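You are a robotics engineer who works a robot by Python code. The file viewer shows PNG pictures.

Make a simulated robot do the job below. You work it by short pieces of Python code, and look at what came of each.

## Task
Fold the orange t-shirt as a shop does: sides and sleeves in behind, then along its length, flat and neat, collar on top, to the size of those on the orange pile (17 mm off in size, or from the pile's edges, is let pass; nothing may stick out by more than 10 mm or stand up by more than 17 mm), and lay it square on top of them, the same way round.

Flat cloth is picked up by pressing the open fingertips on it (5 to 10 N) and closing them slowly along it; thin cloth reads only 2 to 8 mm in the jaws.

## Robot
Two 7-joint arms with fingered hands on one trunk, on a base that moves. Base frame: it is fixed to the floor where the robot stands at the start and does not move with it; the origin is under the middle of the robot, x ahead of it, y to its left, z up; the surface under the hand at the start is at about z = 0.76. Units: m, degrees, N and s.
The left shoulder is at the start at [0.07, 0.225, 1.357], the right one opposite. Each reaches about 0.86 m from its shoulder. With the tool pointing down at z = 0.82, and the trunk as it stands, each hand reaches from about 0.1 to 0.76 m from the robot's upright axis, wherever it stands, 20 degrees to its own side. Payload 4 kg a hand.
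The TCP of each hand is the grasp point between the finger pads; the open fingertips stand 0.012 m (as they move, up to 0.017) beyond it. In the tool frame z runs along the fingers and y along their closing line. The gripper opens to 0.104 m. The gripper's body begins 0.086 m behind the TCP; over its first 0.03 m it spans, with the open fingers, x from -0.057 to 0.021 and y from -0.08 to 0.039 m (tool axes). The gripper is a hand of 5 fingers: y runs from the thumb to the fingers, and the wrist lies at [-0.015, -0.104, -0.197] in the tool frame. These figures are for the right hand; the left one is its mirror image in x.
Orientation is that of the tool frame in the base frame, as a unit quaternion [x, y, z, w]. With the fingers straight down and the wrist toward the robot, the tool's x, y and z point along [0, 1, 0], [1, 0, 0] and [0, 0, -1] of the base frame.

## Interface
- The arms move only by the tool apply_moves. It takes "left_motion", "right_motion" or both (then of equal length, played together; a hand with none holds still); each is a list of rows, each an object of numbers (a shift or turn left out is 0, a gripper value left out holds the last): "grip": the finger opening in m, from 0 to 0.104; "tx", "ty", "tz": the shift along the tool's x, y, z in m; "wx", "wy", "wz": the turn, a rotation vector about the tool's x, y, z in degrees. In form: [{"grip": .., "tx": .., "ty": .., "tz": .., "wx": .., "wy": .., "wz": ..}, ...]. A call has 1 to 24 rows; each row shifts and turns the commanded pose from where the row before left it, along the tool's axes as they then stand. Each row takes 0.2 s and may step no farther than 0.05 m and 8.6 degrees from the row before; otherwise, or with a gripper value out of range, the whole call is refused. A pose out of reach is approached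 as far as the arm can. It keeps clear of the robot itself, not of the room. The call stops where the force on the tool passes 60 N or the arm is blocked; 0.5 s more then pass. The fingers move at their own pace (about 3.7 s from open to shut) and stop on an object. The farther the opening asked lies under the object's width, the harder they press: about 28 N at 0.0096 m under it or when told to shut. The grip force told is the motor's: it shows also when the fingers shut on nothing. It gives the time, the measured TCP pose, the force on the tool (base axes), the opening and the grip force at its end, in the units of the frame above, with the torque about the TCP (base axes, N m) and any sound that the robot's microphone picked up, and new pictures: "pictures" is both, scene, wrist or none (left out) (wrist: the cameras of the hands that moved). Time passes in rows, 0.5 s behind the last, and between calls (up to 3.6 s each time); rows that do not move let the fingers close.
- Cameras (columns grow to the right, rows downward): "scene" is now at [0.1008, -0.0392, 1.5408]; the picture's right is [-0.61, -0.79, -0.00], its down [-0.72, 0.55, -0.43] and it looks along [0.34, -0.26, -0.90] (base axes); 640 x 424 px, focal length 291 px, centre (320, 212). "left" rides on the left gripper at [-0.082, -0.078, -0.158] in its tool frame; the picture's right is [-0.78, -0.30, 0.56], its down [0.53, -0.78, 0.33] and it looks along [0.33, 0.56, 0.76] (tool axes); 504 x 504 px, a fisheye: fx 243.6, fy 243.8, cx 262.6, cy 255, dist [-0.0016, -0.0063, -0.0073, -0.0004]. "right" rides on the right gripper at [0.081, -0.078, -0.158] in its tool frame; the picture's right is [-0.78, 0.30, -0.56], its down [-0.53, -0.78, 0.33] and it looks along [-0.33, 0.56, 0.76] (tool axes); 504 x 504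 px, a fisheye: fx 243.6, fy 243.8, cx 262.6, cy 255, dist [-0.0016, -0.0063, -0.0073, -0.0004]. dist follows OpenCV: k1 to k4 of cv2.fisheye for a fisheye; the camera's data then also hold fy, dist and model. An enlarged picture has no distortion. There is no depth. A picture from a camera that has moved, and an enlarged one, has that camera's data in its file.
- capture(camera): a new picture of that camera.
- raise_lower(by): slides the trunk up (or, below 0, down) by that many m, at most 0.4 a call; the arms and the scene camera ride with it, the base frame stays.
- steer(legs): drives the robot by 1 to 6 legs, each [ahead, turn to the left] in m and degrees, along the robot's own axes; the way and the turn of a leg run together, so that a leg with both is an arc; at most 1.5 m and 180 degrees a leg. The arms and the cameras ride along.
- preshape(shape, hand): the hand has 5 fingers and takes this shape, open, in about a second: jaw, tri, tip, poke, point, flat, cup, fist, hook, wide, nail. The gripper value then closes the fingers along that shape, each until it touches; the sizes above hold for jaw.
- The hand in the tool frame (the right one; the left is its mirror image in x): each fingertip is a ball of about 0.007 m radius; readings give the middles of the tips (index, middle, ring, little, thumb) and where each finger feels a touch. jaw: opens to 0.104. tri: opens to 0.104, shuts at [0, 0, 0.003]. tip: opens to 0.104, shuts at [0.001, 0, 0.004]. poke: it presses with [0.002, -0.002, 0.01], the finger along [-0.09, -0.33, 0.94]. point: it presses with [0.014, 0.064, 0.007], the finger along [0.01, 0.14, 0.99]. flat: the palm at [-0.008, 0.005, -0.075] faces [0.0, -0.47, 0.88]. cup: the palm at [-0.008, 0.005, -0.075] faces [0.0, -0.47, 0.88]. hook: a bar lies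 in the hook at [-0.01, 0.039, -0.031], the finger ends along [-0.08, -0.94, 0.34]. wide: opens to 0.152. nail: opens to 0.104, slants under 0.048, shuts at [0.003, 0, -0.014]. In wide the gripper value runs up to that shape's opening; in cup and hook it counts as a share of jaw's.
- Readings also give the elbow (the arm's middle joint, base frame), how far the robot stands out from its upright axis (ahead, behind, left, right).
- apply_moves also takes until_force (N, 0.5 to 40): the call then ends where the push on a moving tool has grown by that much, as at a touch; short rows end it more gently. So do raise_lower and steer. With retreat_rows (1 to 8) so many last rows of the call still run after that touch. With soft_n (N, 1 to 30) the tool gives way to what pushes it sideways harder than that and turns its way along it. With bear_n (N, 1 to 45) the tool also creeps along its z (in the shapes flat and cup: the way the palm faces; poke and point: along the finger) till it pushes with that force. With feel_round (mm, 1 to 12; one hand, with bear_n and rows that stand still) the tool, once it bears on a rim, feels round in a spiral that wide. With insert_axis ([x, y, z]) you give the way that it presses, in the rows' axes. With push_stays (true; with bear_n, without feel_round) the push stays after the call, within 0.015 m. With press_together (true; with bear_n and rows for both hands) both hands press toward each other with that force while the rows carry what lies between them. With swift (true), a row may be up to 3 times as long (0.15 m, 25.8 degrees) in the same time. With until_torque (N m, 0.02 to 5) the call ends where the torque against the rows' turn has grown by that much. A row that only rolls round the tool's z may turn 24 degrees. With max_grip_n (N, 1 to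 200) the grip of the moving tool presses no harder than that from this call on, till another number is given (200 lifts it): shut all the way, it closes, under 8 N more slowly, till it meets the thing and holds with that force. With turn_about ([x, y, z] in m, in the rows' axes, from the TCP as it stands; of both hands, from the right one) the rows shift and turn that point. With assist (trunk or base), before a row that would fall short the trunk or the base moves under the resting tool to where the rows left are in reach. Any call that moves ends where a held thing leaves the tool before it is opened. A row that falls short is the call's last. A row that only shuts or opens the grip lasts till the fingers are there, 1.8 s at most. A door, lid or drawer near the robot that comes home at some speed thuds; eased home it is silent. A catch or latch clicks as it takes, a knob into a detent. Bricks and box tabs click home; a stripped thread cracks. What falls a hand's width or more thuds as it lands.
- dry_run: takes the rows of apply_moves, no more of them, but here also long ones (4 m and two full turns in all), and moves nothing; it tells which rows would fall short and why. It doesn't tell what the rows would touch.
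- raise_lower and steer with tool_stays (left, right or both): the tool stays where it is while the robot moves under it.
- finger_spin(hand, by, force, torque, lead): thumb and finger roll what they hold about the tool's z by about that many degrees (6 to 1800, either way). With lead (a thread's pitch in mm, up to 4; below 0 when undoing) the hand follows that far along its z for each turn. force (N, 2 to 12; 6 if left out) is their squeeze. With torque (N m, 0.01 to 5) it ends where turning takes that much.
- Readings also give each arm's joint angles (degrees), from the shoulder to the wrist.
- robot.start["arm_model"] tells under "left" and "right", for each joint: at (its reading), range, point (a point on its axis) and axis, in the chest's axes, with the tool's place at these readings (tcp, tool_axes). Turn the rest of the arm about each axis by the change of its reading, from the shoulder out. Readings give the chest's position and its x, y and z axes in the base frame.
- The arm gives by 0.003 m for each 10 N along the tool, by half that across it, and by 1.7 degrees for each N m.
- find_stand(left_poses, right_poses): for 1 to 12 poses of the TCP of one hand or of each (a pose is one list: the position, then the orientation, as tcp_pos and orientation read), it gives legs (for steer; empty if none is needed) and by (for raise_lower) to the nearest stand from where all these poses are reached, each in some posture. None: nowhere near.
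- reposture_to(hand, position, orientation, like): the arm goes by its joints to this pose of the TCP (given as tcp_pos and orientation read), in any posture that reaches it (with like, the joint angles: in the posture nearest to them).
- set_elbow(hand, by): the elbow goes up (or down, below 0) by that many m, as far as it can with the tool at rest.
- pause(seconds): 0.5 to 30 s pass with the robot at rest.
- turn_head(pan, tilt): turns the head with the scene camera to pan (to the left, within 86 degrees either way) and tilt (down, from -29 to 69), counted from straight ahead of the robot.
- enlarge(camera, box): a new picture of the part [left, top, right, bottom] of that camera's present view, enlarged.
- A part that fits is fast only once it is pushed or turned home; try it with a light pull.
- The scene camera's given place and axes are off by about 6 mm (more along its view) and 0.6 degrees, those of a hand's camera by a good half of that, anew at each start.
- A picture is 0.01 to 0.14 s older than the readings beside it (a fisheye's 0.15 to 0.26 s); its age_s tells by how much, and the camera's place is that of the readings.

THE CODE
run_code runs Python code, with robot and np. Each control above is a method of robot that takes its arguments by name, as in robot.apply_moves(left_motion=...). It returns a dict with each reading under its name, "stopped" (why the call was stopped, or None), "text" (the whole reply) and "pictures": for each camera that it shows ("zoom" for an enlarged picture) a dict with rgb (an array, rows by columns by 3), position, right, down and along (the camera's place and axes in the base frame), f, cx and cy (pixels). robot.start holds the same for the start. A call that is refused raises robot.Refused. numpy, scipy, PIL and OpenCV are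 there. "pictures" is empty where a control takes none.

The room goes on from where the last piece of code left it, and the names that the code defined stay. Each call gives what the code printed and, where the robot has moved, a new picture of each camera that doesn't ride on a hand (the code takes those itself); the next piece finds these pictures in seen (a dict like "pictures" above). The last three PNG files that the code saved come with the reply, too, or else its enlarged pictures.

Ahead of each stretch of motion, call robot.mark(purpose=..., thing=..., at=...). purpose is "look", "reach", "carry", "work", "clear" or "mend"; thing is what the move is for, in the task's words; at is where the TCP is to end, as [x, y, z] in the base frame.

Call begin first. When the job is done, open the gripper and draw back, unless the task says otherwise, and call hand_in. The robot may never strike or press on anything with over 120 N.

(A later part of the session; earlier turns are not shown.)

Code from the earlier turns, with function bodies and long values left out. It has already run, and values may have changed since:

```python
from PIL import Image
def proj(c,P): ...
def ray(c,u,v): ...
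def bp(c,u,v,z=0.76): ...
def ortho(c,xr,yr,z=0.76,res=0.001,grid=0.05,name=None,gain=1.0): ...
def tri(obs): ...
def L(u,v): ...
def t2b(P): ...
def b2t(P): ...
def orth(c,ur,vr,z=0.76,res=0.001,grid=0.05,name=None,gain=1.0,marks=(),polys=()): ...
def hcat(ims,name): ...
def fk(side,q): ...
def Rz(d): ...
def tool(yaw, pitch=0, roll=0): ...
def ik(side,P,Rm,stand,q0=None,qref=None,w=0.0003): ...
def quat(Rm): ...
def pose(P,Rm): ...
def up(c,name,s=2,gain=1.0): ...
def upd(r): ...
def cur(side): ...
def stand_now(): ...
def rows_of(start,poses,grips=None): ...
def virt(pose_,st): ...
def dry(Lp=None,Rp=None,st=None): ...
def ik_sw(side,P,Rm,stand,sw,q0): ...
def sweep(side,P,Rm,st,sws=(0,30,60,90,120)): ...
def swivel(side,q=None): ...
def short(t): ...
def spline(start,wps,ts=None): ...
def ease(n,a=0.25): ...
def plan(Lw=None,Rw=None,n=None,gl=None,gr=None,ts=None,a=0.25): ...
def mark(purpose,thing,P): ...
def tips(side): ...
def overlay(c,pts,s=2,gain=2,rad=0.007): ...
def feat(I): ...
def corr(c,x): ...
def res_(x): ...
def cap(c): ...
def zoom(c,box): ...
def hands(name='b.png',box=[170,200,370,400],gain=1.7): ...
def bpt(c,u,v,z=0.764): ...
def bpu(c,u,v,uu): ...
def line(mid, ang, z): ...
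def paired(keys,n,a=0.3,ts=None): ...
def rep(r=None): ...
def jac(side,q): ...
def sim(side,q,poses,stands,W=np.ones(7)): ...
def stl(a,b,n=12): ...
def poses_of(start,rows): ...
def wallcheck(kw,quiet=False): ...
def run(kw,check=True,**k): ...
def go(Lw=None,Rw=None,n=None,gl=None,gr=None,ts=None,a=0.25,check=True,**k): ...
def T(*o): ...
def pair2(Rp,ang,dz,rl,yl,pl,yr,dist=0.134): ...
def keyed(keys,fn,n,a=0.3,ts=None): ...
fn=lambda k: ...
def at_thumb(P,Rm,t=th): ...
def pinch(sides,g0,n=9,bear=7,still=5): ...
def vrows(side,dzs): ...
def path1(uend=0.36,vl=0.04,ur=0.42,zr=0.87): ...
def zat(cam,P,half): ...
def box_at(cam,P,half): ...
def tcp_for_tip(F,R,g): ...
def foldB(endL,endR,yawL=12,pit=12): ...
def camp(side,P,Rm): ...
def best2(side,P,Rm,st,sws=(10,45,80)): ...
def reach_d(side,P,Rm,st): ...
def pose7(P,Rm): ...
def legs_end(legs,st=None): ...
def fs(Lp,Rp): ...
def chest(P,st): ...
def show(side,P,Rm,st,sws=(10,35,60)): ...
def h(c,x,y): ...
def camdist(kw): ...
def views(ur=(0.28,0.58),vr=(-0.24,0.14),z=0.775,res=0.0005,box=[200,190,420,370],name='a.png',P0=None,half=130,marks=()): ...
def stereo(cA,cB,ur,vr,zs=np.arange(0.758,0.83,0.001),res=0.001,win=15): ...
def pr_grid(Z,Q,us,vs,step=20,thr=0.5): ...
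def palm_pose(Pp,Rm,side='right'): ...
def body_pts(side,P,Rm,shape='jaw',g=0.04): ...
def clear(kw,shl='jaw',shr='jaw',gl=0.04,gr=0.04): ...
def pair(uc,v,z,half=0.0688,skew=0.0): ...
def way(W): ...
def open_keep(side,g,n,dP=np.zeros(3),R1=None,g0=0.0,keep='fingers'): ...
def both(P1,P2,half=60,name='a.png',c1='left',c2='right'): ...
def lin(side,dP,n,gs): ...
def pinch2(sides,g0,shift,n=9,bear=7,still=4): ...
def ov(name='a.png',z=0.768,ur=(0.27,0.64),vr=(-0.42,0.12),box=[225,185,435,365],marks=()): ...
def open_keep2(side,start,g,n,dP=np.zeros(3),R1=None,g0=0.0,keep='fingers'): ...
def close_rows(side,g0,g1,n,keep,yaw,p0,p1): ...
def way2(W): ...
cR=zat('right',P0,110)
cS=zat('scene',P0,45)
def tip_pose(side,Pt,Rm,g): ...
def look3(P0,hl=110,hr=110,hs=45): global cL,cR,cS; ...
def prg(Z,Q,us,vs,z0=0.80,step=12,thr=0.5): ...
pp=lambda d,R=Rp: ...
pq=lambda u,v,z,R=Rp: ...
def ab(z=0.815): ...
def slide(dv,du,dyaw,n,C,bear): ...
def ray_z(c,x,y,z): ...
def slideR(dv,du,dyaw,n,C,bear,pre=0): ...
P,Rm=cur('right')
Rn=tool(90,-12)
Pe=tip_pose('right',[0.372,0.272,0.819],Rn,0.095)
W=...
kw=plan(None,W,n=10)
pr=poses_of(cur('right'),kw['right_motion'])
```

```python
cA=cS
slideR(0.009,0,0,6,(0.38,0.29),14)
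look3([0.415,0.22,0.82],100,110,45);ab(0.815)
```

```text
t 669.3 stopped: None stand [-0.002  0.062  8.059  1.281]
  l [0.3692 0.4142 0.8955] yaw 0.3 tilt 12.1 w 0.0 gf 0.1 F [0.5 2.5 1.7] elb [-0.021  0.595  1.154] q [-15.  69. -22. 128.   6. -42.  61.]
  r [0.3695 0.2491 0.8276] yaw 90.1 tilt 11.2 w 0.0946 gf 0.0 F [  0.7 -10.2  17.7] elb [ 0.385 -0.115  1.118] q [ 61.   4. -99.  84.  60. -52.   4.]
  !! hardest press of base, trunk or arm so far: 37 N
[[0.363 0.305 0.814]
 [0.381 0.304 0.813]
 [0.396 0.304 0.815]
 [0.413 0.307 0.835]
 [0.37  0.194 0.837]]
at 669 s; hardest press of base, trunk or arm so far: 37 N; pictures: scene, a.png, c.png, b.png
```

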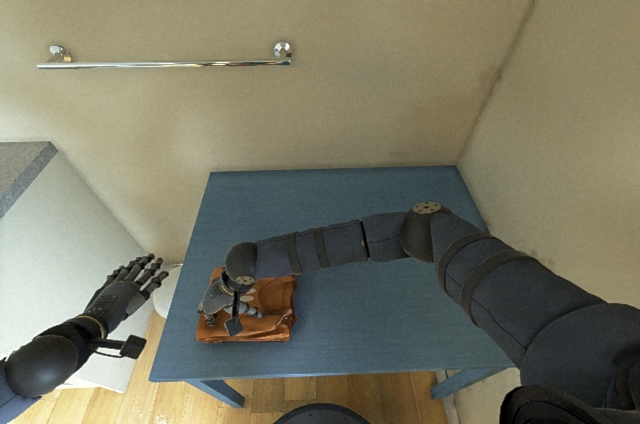

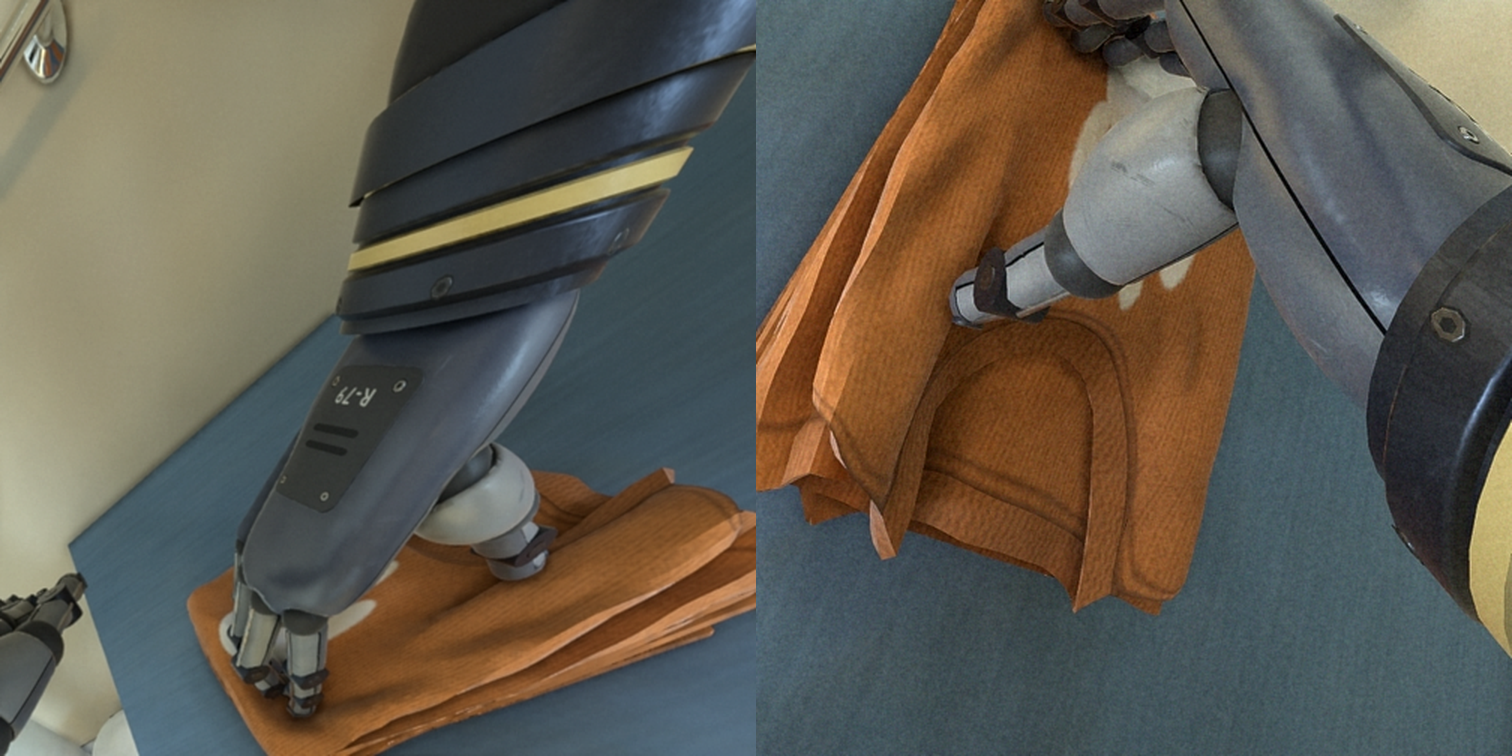

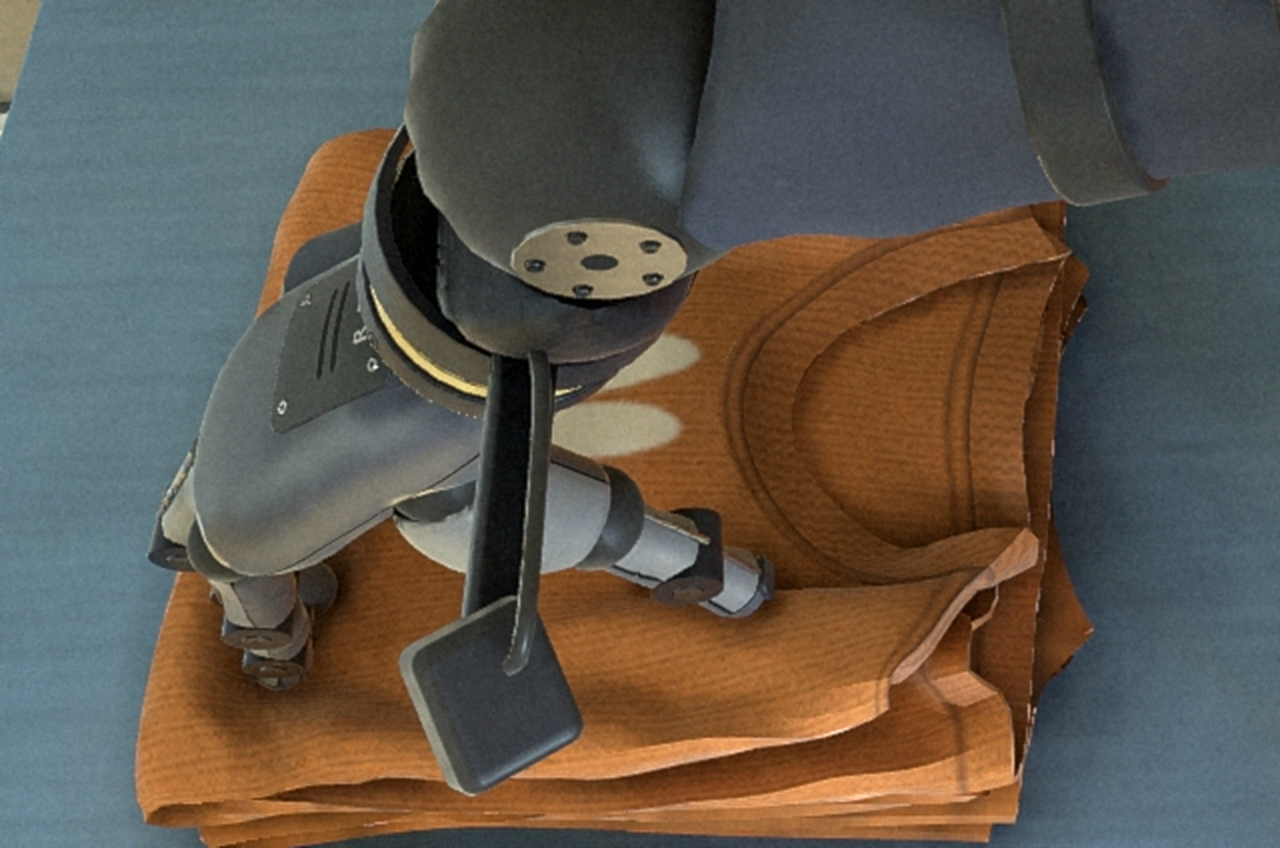

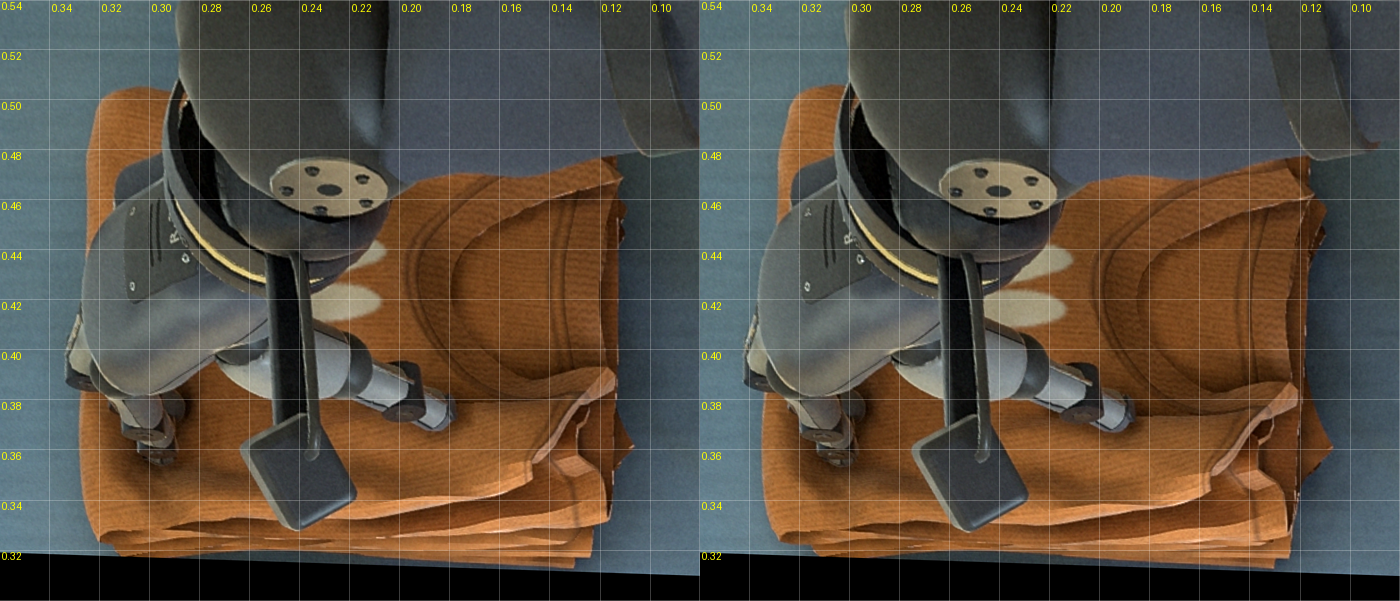

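```python
cA=cS
P,Rm=cur('right');Rn=tool(90,-12)
Pe=tip_pose('right',[0.365,0.195,0.862],Rn,0.095)
W=[(P+np.array([0,-0.002,0.014]),Rm),(P+np.array([0,-0.015,0.04]),Rn),(Pe[0]+np.array([0,0.04,0.004]),Rn),Pe]
kw=plan(None,W,n=9)
pr=poses_of(cur('right'),kw['right_motion']);print(np.round([p[0] for p in pr],3))
mark('mend','orange t-shirt',Pe[0])
r=run(kw)
print(np.round(tips('right'),3))
look3([0.415,0.2,0.82],110,130,45);ab(0.815)
```

```text
[[0.369 0.249 0.832]
 [0.369 0.246 0.845]
 [0.369 0.237 0.865]
 [0.369 0.222 0.874]
 [0.366 0.202 0.879]
 [0.365 0.181 0.881]
 [0.365 0.161 0.88 ]
 [0.365 0.147 0.878]
 [0.365 0.143 0.877]]
  pred elbow min v -0.223 z 1.120, wrist min v 0.082 [ 66.  23. -98. 107.  60. -56.   7.]
t 671.7 stopped: None stand [-0.001  0.064  8.064  1.28 ]
  l [0.3701 0.4158 0.8945] yaw 0.4 tilt 12.0 w 0.0 gf 0.1 F [-0.5  1.3  1. ] elb [-0.021  0.596  1.154] q [-15.  69. -22. 128.   6. -42.  61.]
  r [0.3652 0.1435 0.8725] yaw 90.2 tilt 13.5 w 0.0946 gf 0.0 F [-0.7  0.6 -0.7] elb [ 0.396 -0.216  1.149] q [ 66.  22. -98. 106.  61. -57.   7.]
  !! hardest press of base, trunk or arm so far: 37 N
[[0.358 0.197 0.856]
 [0.376 0.198 0.856]
 [0.392 0.198 0.858]
 [0.409 0.201 0.877]
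 [0.365 0.088 0.884]]
at 672 s; hardest press of base, trunk or arm so far: 37 N; pictures: scene, a.png, c.png, b.png
```

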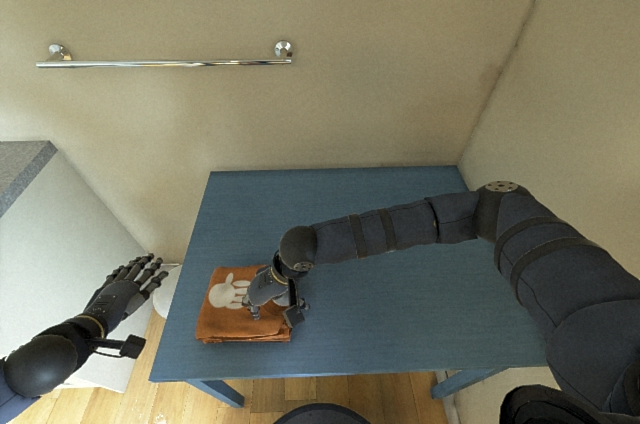

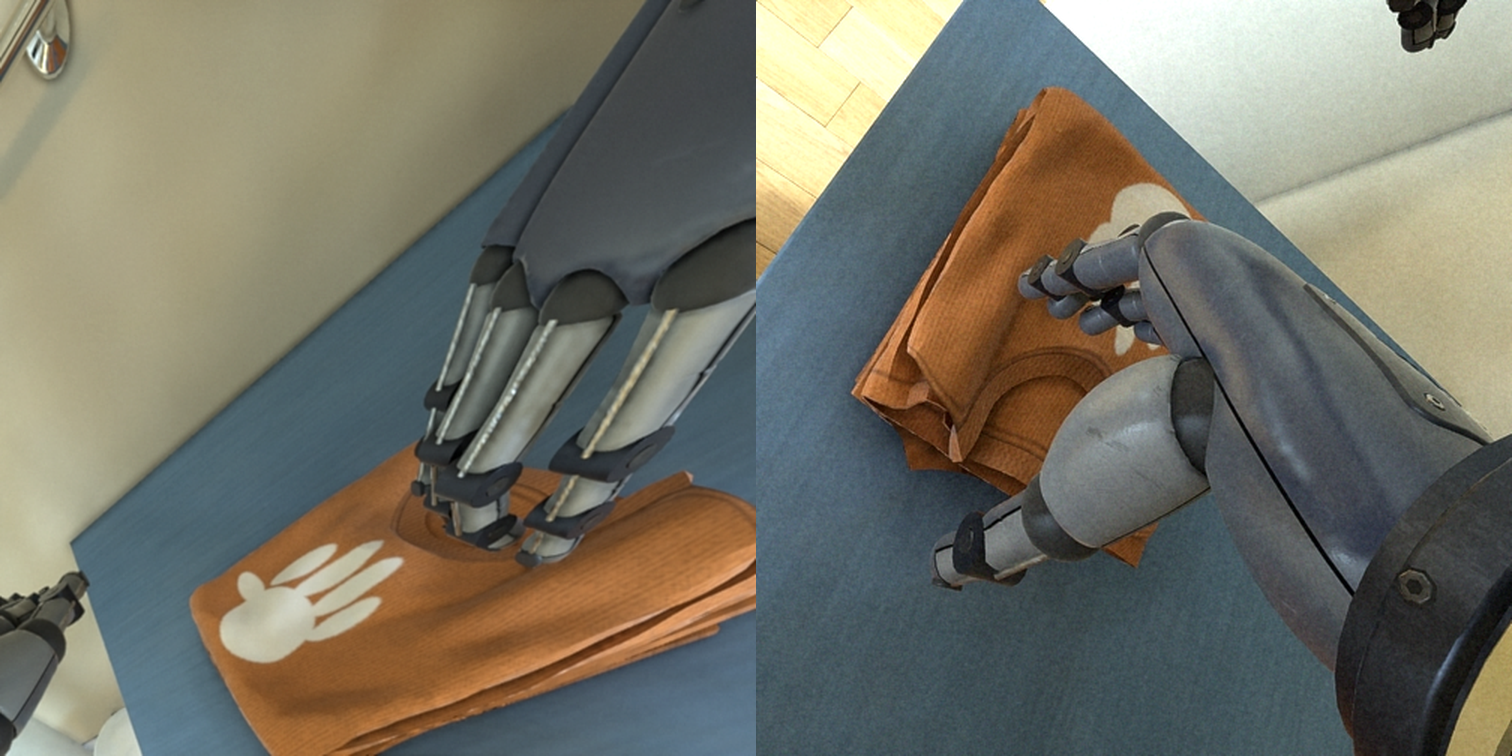

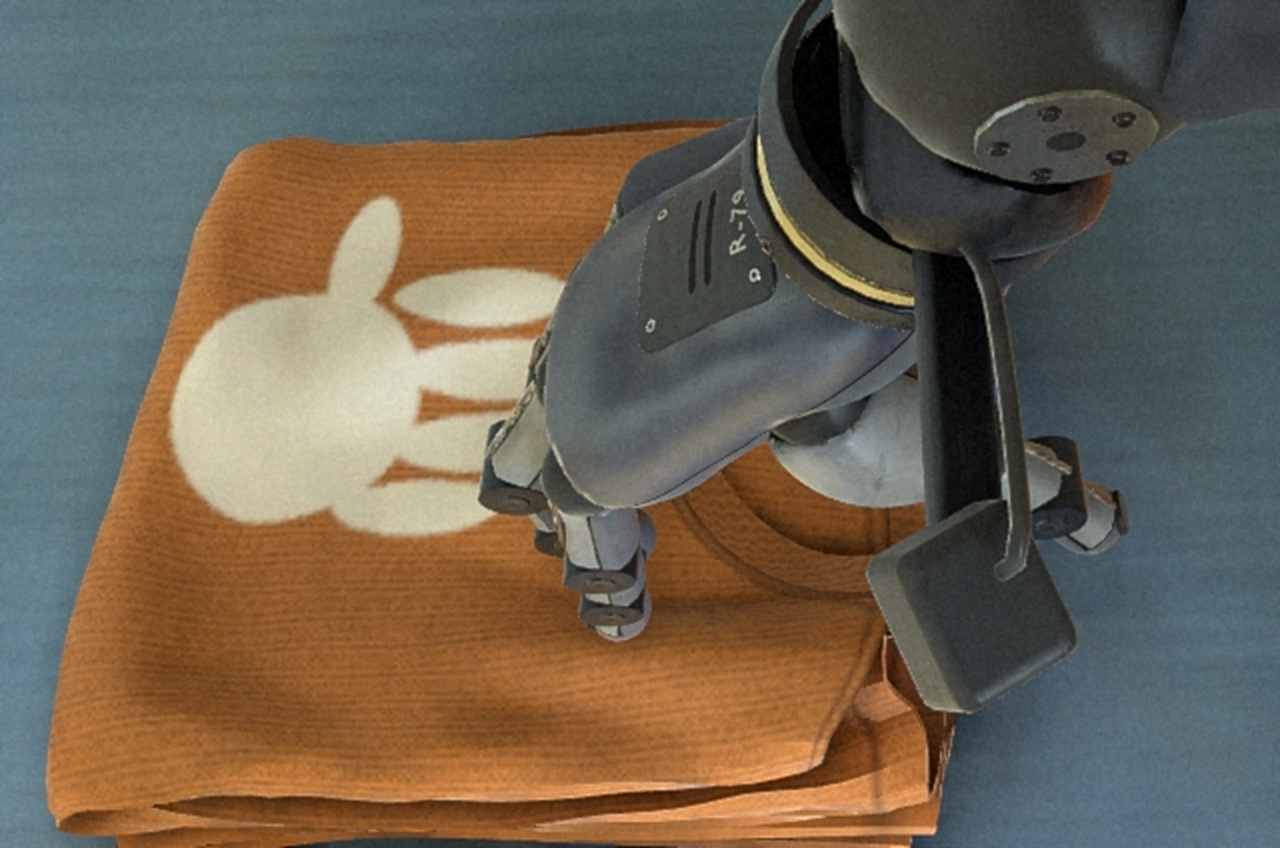

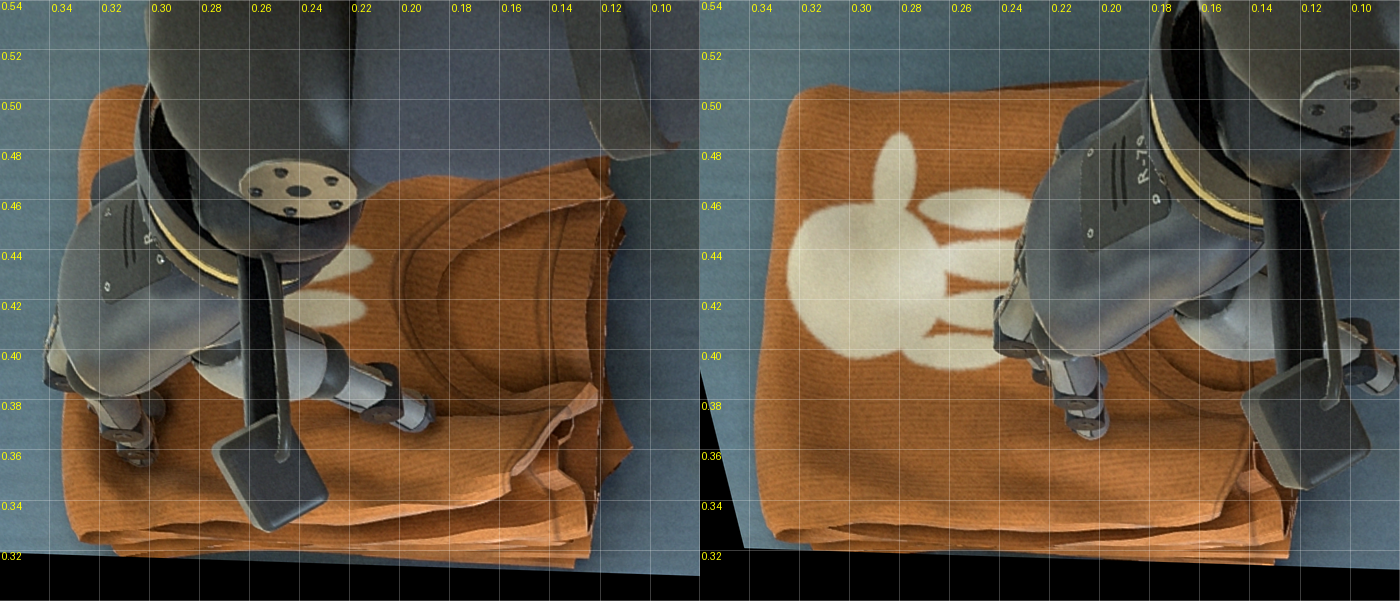

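```python
cR2=zat('right',[0.36,0.135,0.815],50);cS2=zat('scene',[0.35,0.14,0.815],20)
J=Image.new('RGB',(1700,848));J.paste(up(cR2,None,1.68,1.5),(0,0));J.paste(up(cS2,None,2,1.4).crop((215,0,1065,848)),(850,0));J.save('a.png')
Z,Q,us,vs=stereo(cS,cR,(0.32,0.41),(0.11,0.34),zs=np.arange(0.79,0.86,0.001));prg(Z,Q,us,vs,step=10)
orth(cR,(0.30,0.54),(0.08,0.36),z=0.815,res=0.0004,grid=0.02,gain=1.4,name='b.png')
```

```text
u\v 0.335 0.325 0.315 0.305 0.295 0.285 0.275 0.265 0.255 0.245 0.235 0.225 0.215 0.205 0.195 0.185 0.175 0.165 0.155 0.145 0.135 0.125 0.115
 0.405    15    15    11    11    16    17     8     7    -2     .     .     .    -8     .   -10     .     .     .    46     .     .     .     .
 0.395    16    18    10    13    17    18    11    16    20     .     .     .     .     .   -10   -10     .     .     .     .     .     .     .
 0.385     .    20    23    15    20    21    14    20    29    41     .     .     .     .     .     1    -9    -9    13    18     .     .     .
 0.375    10    17    25    34     .     .     .    30    35    47     .    43    45     .     .    11     7     6    18    35     .     .     .
 0.365    16     .    17    22    13     4     .    59    59    -7     1   -10    -9     .    -9    32    32     3    31    48     .     .     .
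 0.355    15    20    20    22    24     8    14    18    -7    -4     8    12     8     5     6     9    55    12    37    58     .     .     .
 0.345     .    19    20    21    20    20    19    19    16    15    15    14    17    17    14    14    37    44    51    -7     .     .     .
 0.335     .     .    14    12    12    14    16    16    16    19    17    18    20    22    20    18    21    22    24     .     .     .     .
 0.325     .     .     .    12    12    16    17    16    16    21    17    19    22    22    22    19    21    22    25    19     9     .     .
at 672 s; hardest press of base, trunk or arm so far: 37 N; pictures: a.png, b.png
```

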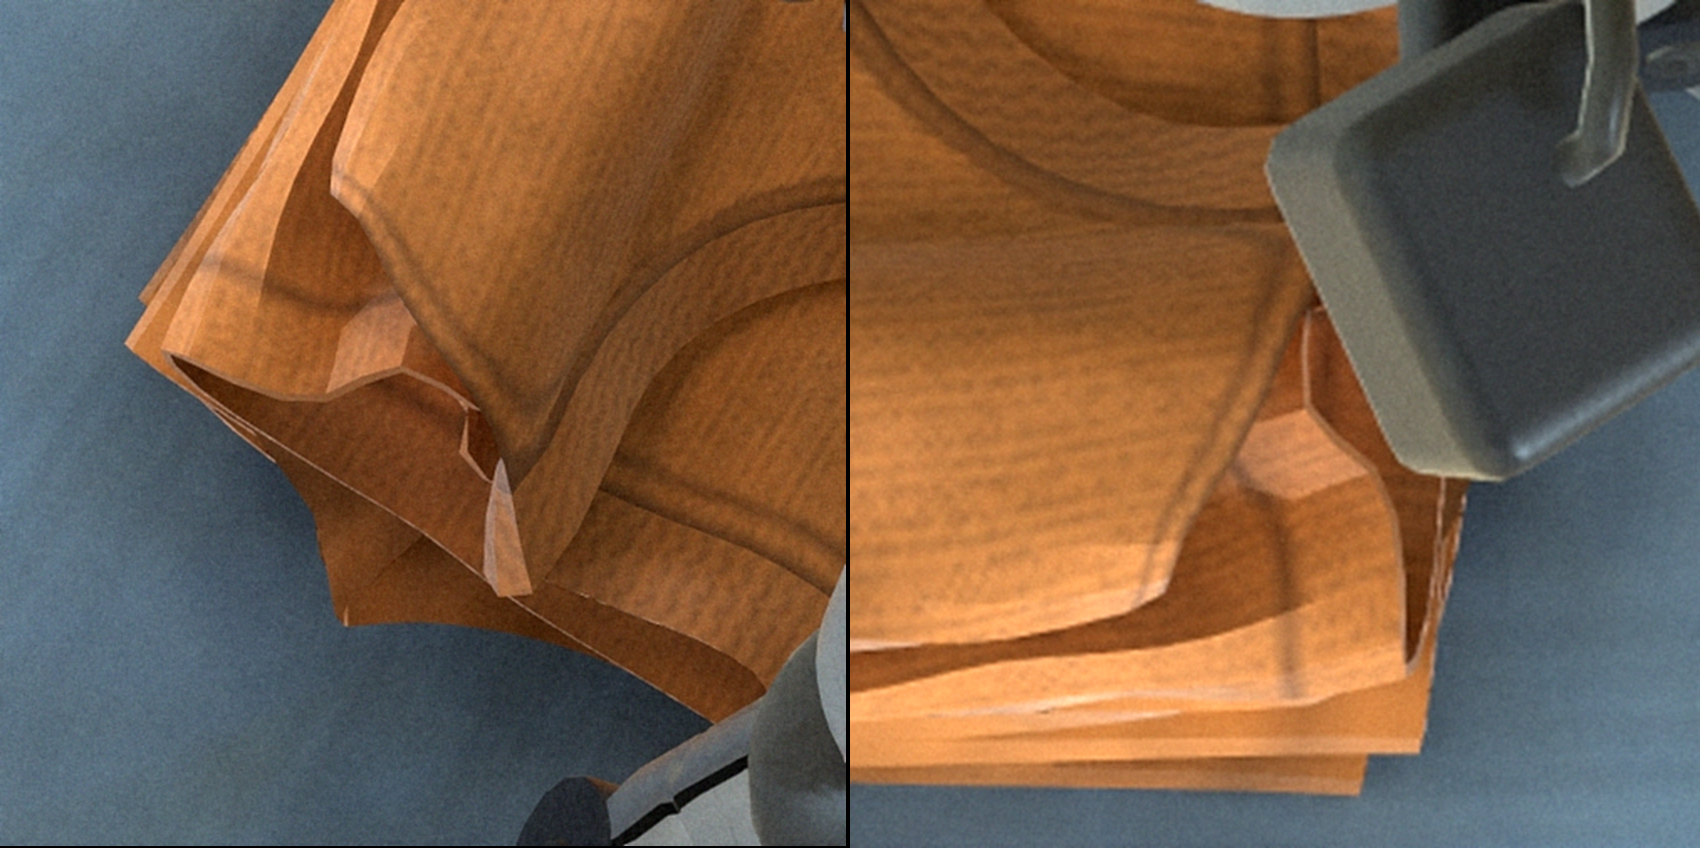

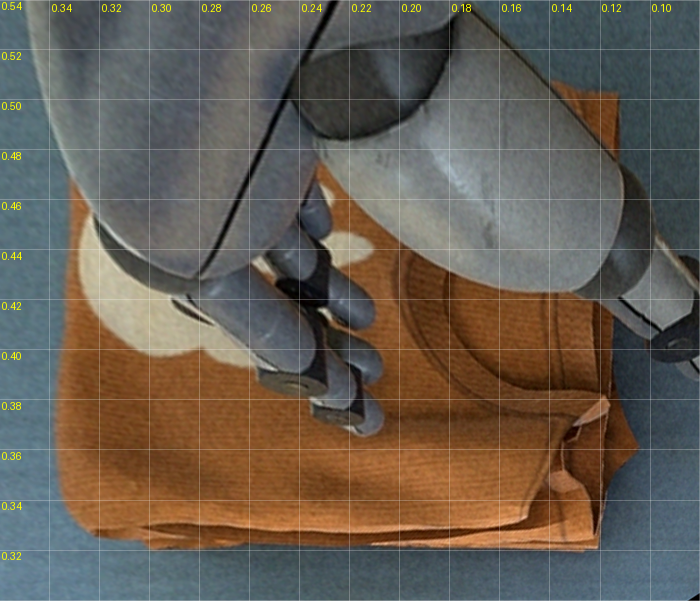

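```python
cA=cS
P,Rm=cur('right');tp=tips('right')[1]
d=np.array([0.364,0.178,0.8225])-tp
W=[(P+d*np.array([0.8,0.8,0.4]),Rm),(P+d,Rm)]
kw=plan(None,W,n=6)
rows=kw['right_motion']+rows_of((P+d,Rm),[(P+d+np.array([-0.002,-0.012,0])*x,Rm) for x in ease(5,0.2)])
mark('work','orange t-shirt',P+d+np.array([-0.002,-0.012,0]))
r=run({'right_motion':rows})
print(np.round(tips('right'),3))
look3([0.415,0.2,0.82],110,130,45);ab(0.815)
```

```text
pred elbow min v -0.244 z 1.133, wrist min v 0.056 [  62.   27. -101.  109.   56.  -54.    7.]
t 674.3 stopped: None stand [-0.001  0.064  8.064  1.28 ]
  l [0.37   0.4159 0.8944] yaw 0.4 tilt 12.0 w 0.0 gf 0.1 F [-0.4  1.6  1. ] elb [-0.021  0.596  1.154] q [-15.  69. -22. 128.   6. -42.  61.]
  r [0.351  0.1115 0.8392] yaw 90.2 tilt 13.5 w 0.0946 gf 0.0 F [-0.1  0.3 -0.2] elb [ 0.381 -0.244  1.134] q [  62.   27. -101.  109.   56.  -54.    7.]
  !! hardest press of base, trunk or arm so far: 37 N
[[0.344 0.165 0.822]
 [0.362 0.166 0.823]
 [0.377 0.166 0.824]
 [0.395 0.169 0.844]
 [0.351 0.056 0.851]]
at 674 s; hardest press of base, trunk or arm so far: 37 N; pictures: scene, a.png, c.png, b.png
```

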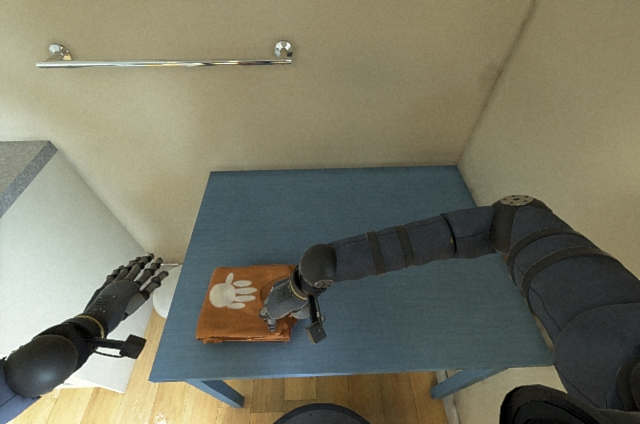

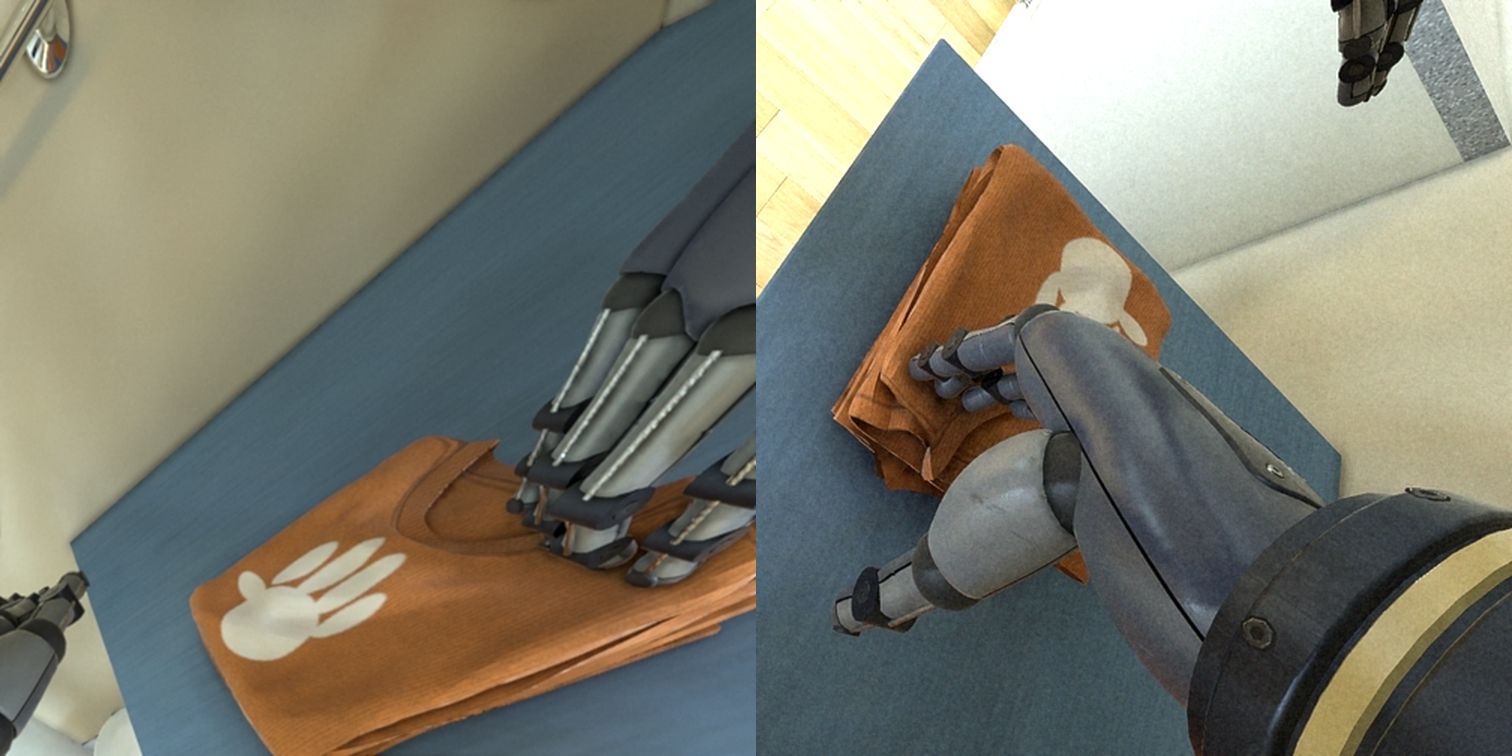

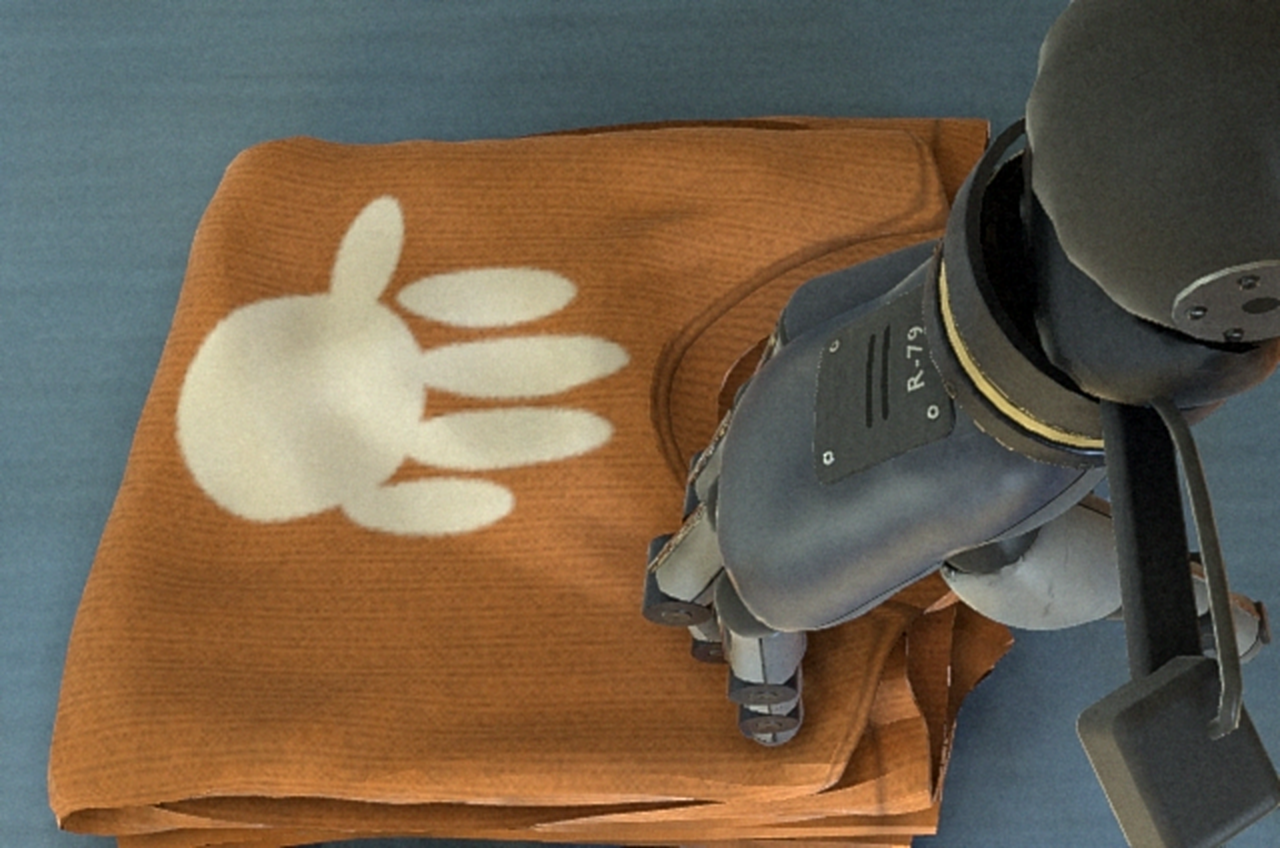

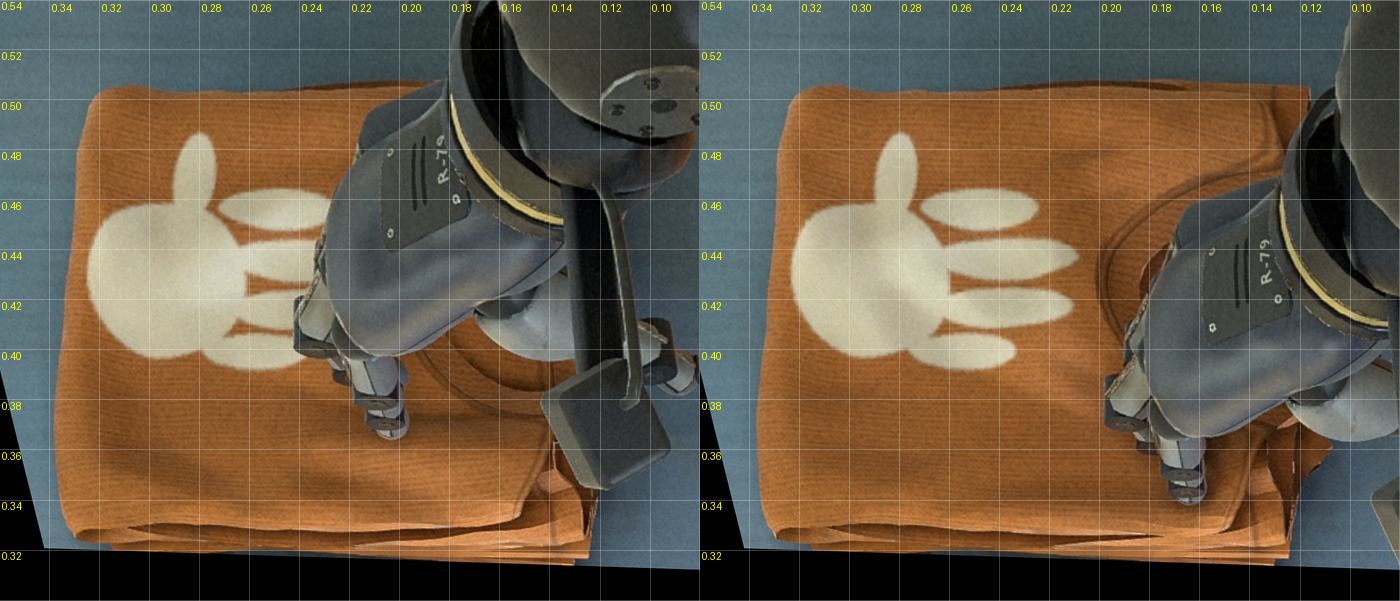

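```python
cA=cS
P,Rm=cur('right')
ps=[(P+np.array([0,0,-0.0015]),Rm),(P+np.array([0,0,-0.0027]),Rm)]+[(P+np.array([0,0,-0.0027])+np.array([0,-0.010,0])*x,Rm) for x in ease(5,0.2)]
mark('work','orange t-shirt',ps[-1][0])
r=run({'right_motion':rows_of((P,Rm),ps)})
print(np.round(tips('right'),3))
look3([0.415,0.2,0.82],110,130,45);ab(0.815)
cR2=zat('right',[0.36,0.135,0.815],60);up(cR2,'a.png',1.6,1.5)
```

```text
pred elbow min v -0.253 z 1.133, wrist min v 0.046 [  61.   29. -101.  110.   55.  -53.    6.]
t 676.0 stopped: None stand [-0.001  0.064  8.064  1.28 ]
  l [0.3701 0.4158 0.8944] yaw 0.4 tilt 12.0 w 0.0 gf 0.0 F [-0.4  1.4  1. ] elb [-0.021  0.596  1.154] q [-15.  69. -22. 128.   6. -42.  61.]
  r [0.3512 0.1017 0.836 ] yaw 90.2 tilt 13.5 w 0.0946 gf 0.1 F [-0.7  2.3  0.4] elb [ 0.378 -0.254  1.134] q [  61.   29. -101.  110.   55.  -53.    6.]
  !! hardest press of base, trunk or arm so far: 37 N
[[0.344 0.155 0.819]
 [0.362 0.156 0.819]
 [0.378 0.156 0.821]
 [0.395 0.16  0.841]
 [0.351 0.047 0.847]]
at 676 s; hardest press of base, trunk or arm so far: 37 N; pictures: scene, c.png, b.png, a.png
```

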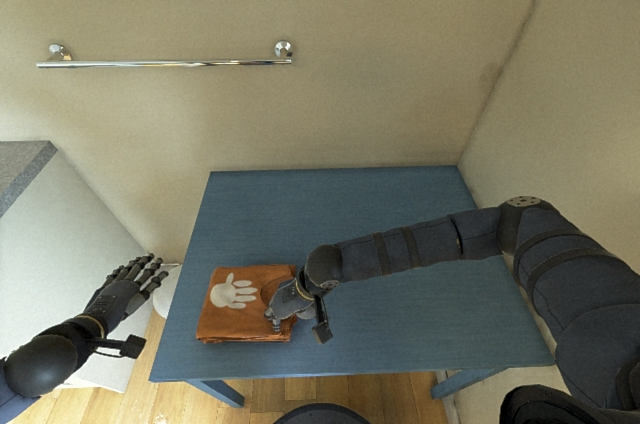

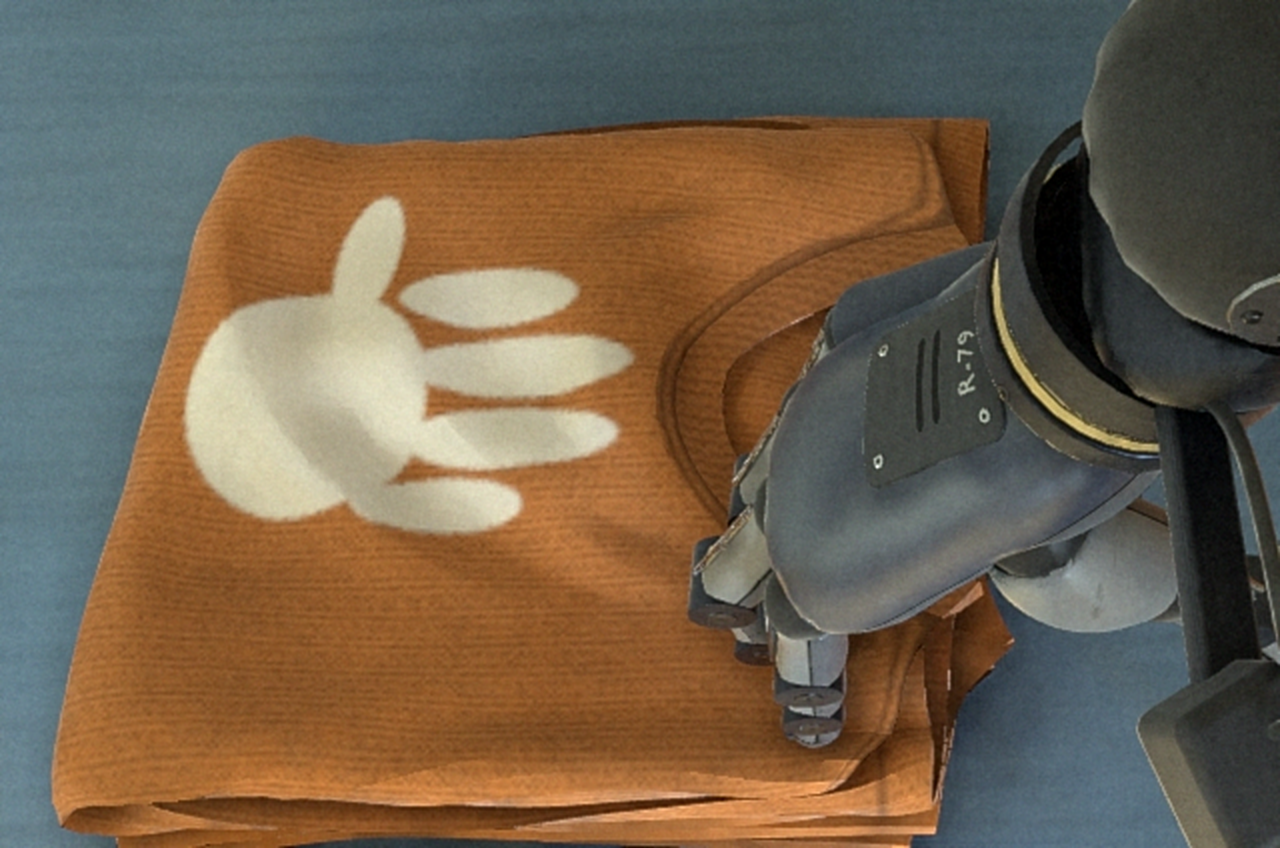

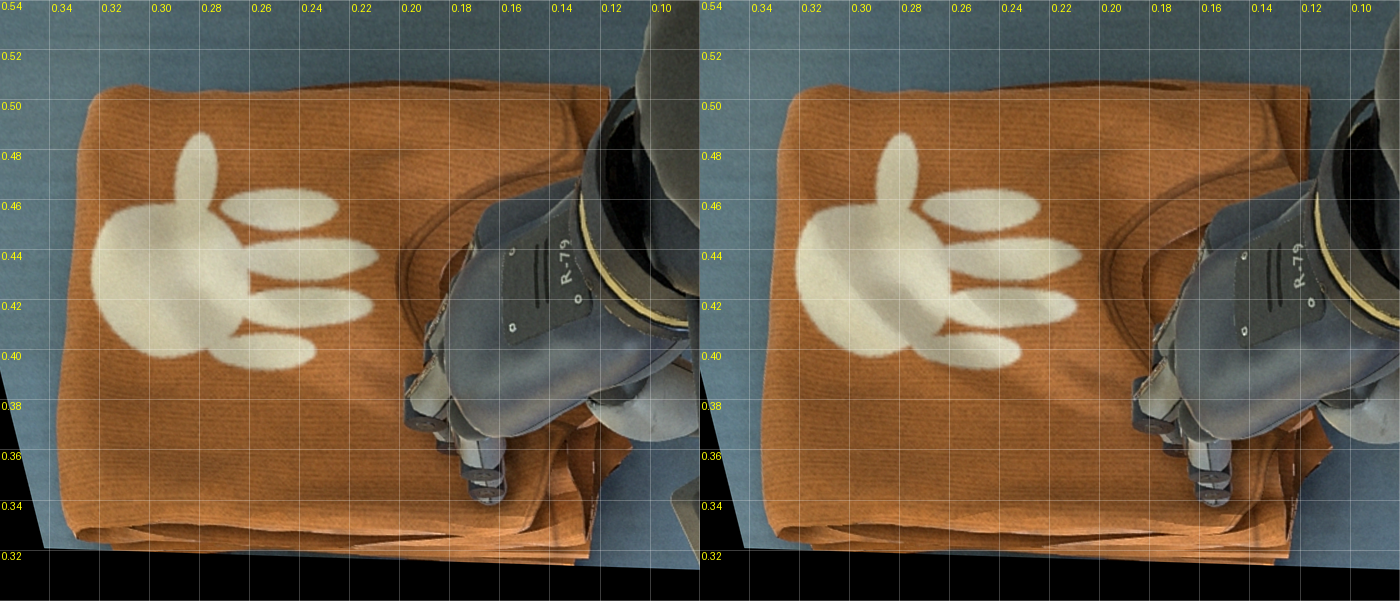

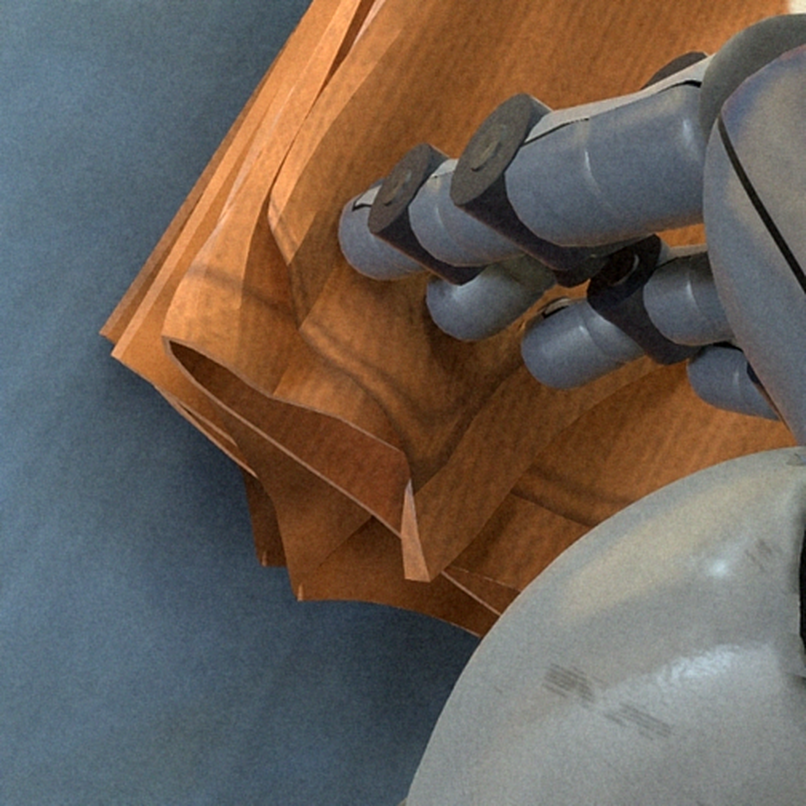

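```python
cA=cS;cRA=cR2
P,Rm=cur('right')
ps=[(P+np.array([0,0,-0.0015]),Rm),(P+np.array([0,0,-0.003]),Rm)]+[(P+np.array([0,0,-0.003])+np.array([0,-0.008,0])*x,Rm) for x in ease(5,0.2)]
mark('work','orange t-shirt',ps[-1][0])
r=run({'right_motion':rows_of((P,Rm),ps)})
print(np.round(tips('right'),3))
look3([0.415,0.2,0.82],110,130,45);ab(0.815)
cR2=zat('right',[0.36,0.135,0.815],60);up(cR2,'a.png',1.6,1.5)
```

```text
pred elbow min v -0.260 z 1.133, wrist min v 0.039 [  61.   30. -101.  110.   55.  -53.    5.]
t 678.0 stopped: None stand [-0.001  0.064  8.064  1.281]
  l [0.37   0.4158 0.8947] yaw 0.4 tilt 12.0 w 0.0 gf 0.1 F [-0.2  1.4  0.8] elb [-0.021  0.596  1.154] q [-15.  69. -22. 128.   6. -42.  61.]
  r [0.3511 0.0935 0.834 ] yaw 90.2 tilt 13.4 w 0.0949 gf 0.0 F [-1.   0.8  0. ] elb [ 0.377 -0.26   1.138] q [  62.   30. -102.  110.   55.  -52.    6.]
  !! hardest press of base, trunk or arm so far: 37 N
[[0.344 0.147 0.817]
 [0.362 0.148 0.818]
 [0.378 0.148 0.819]
 [0.395 0.151 0.839]
 [0.351 0.038 0.845]]
at 678 s; hardest press of base, trunk or arm so far: 37 N; pictures: scene, c.png, b.png, a.png
```

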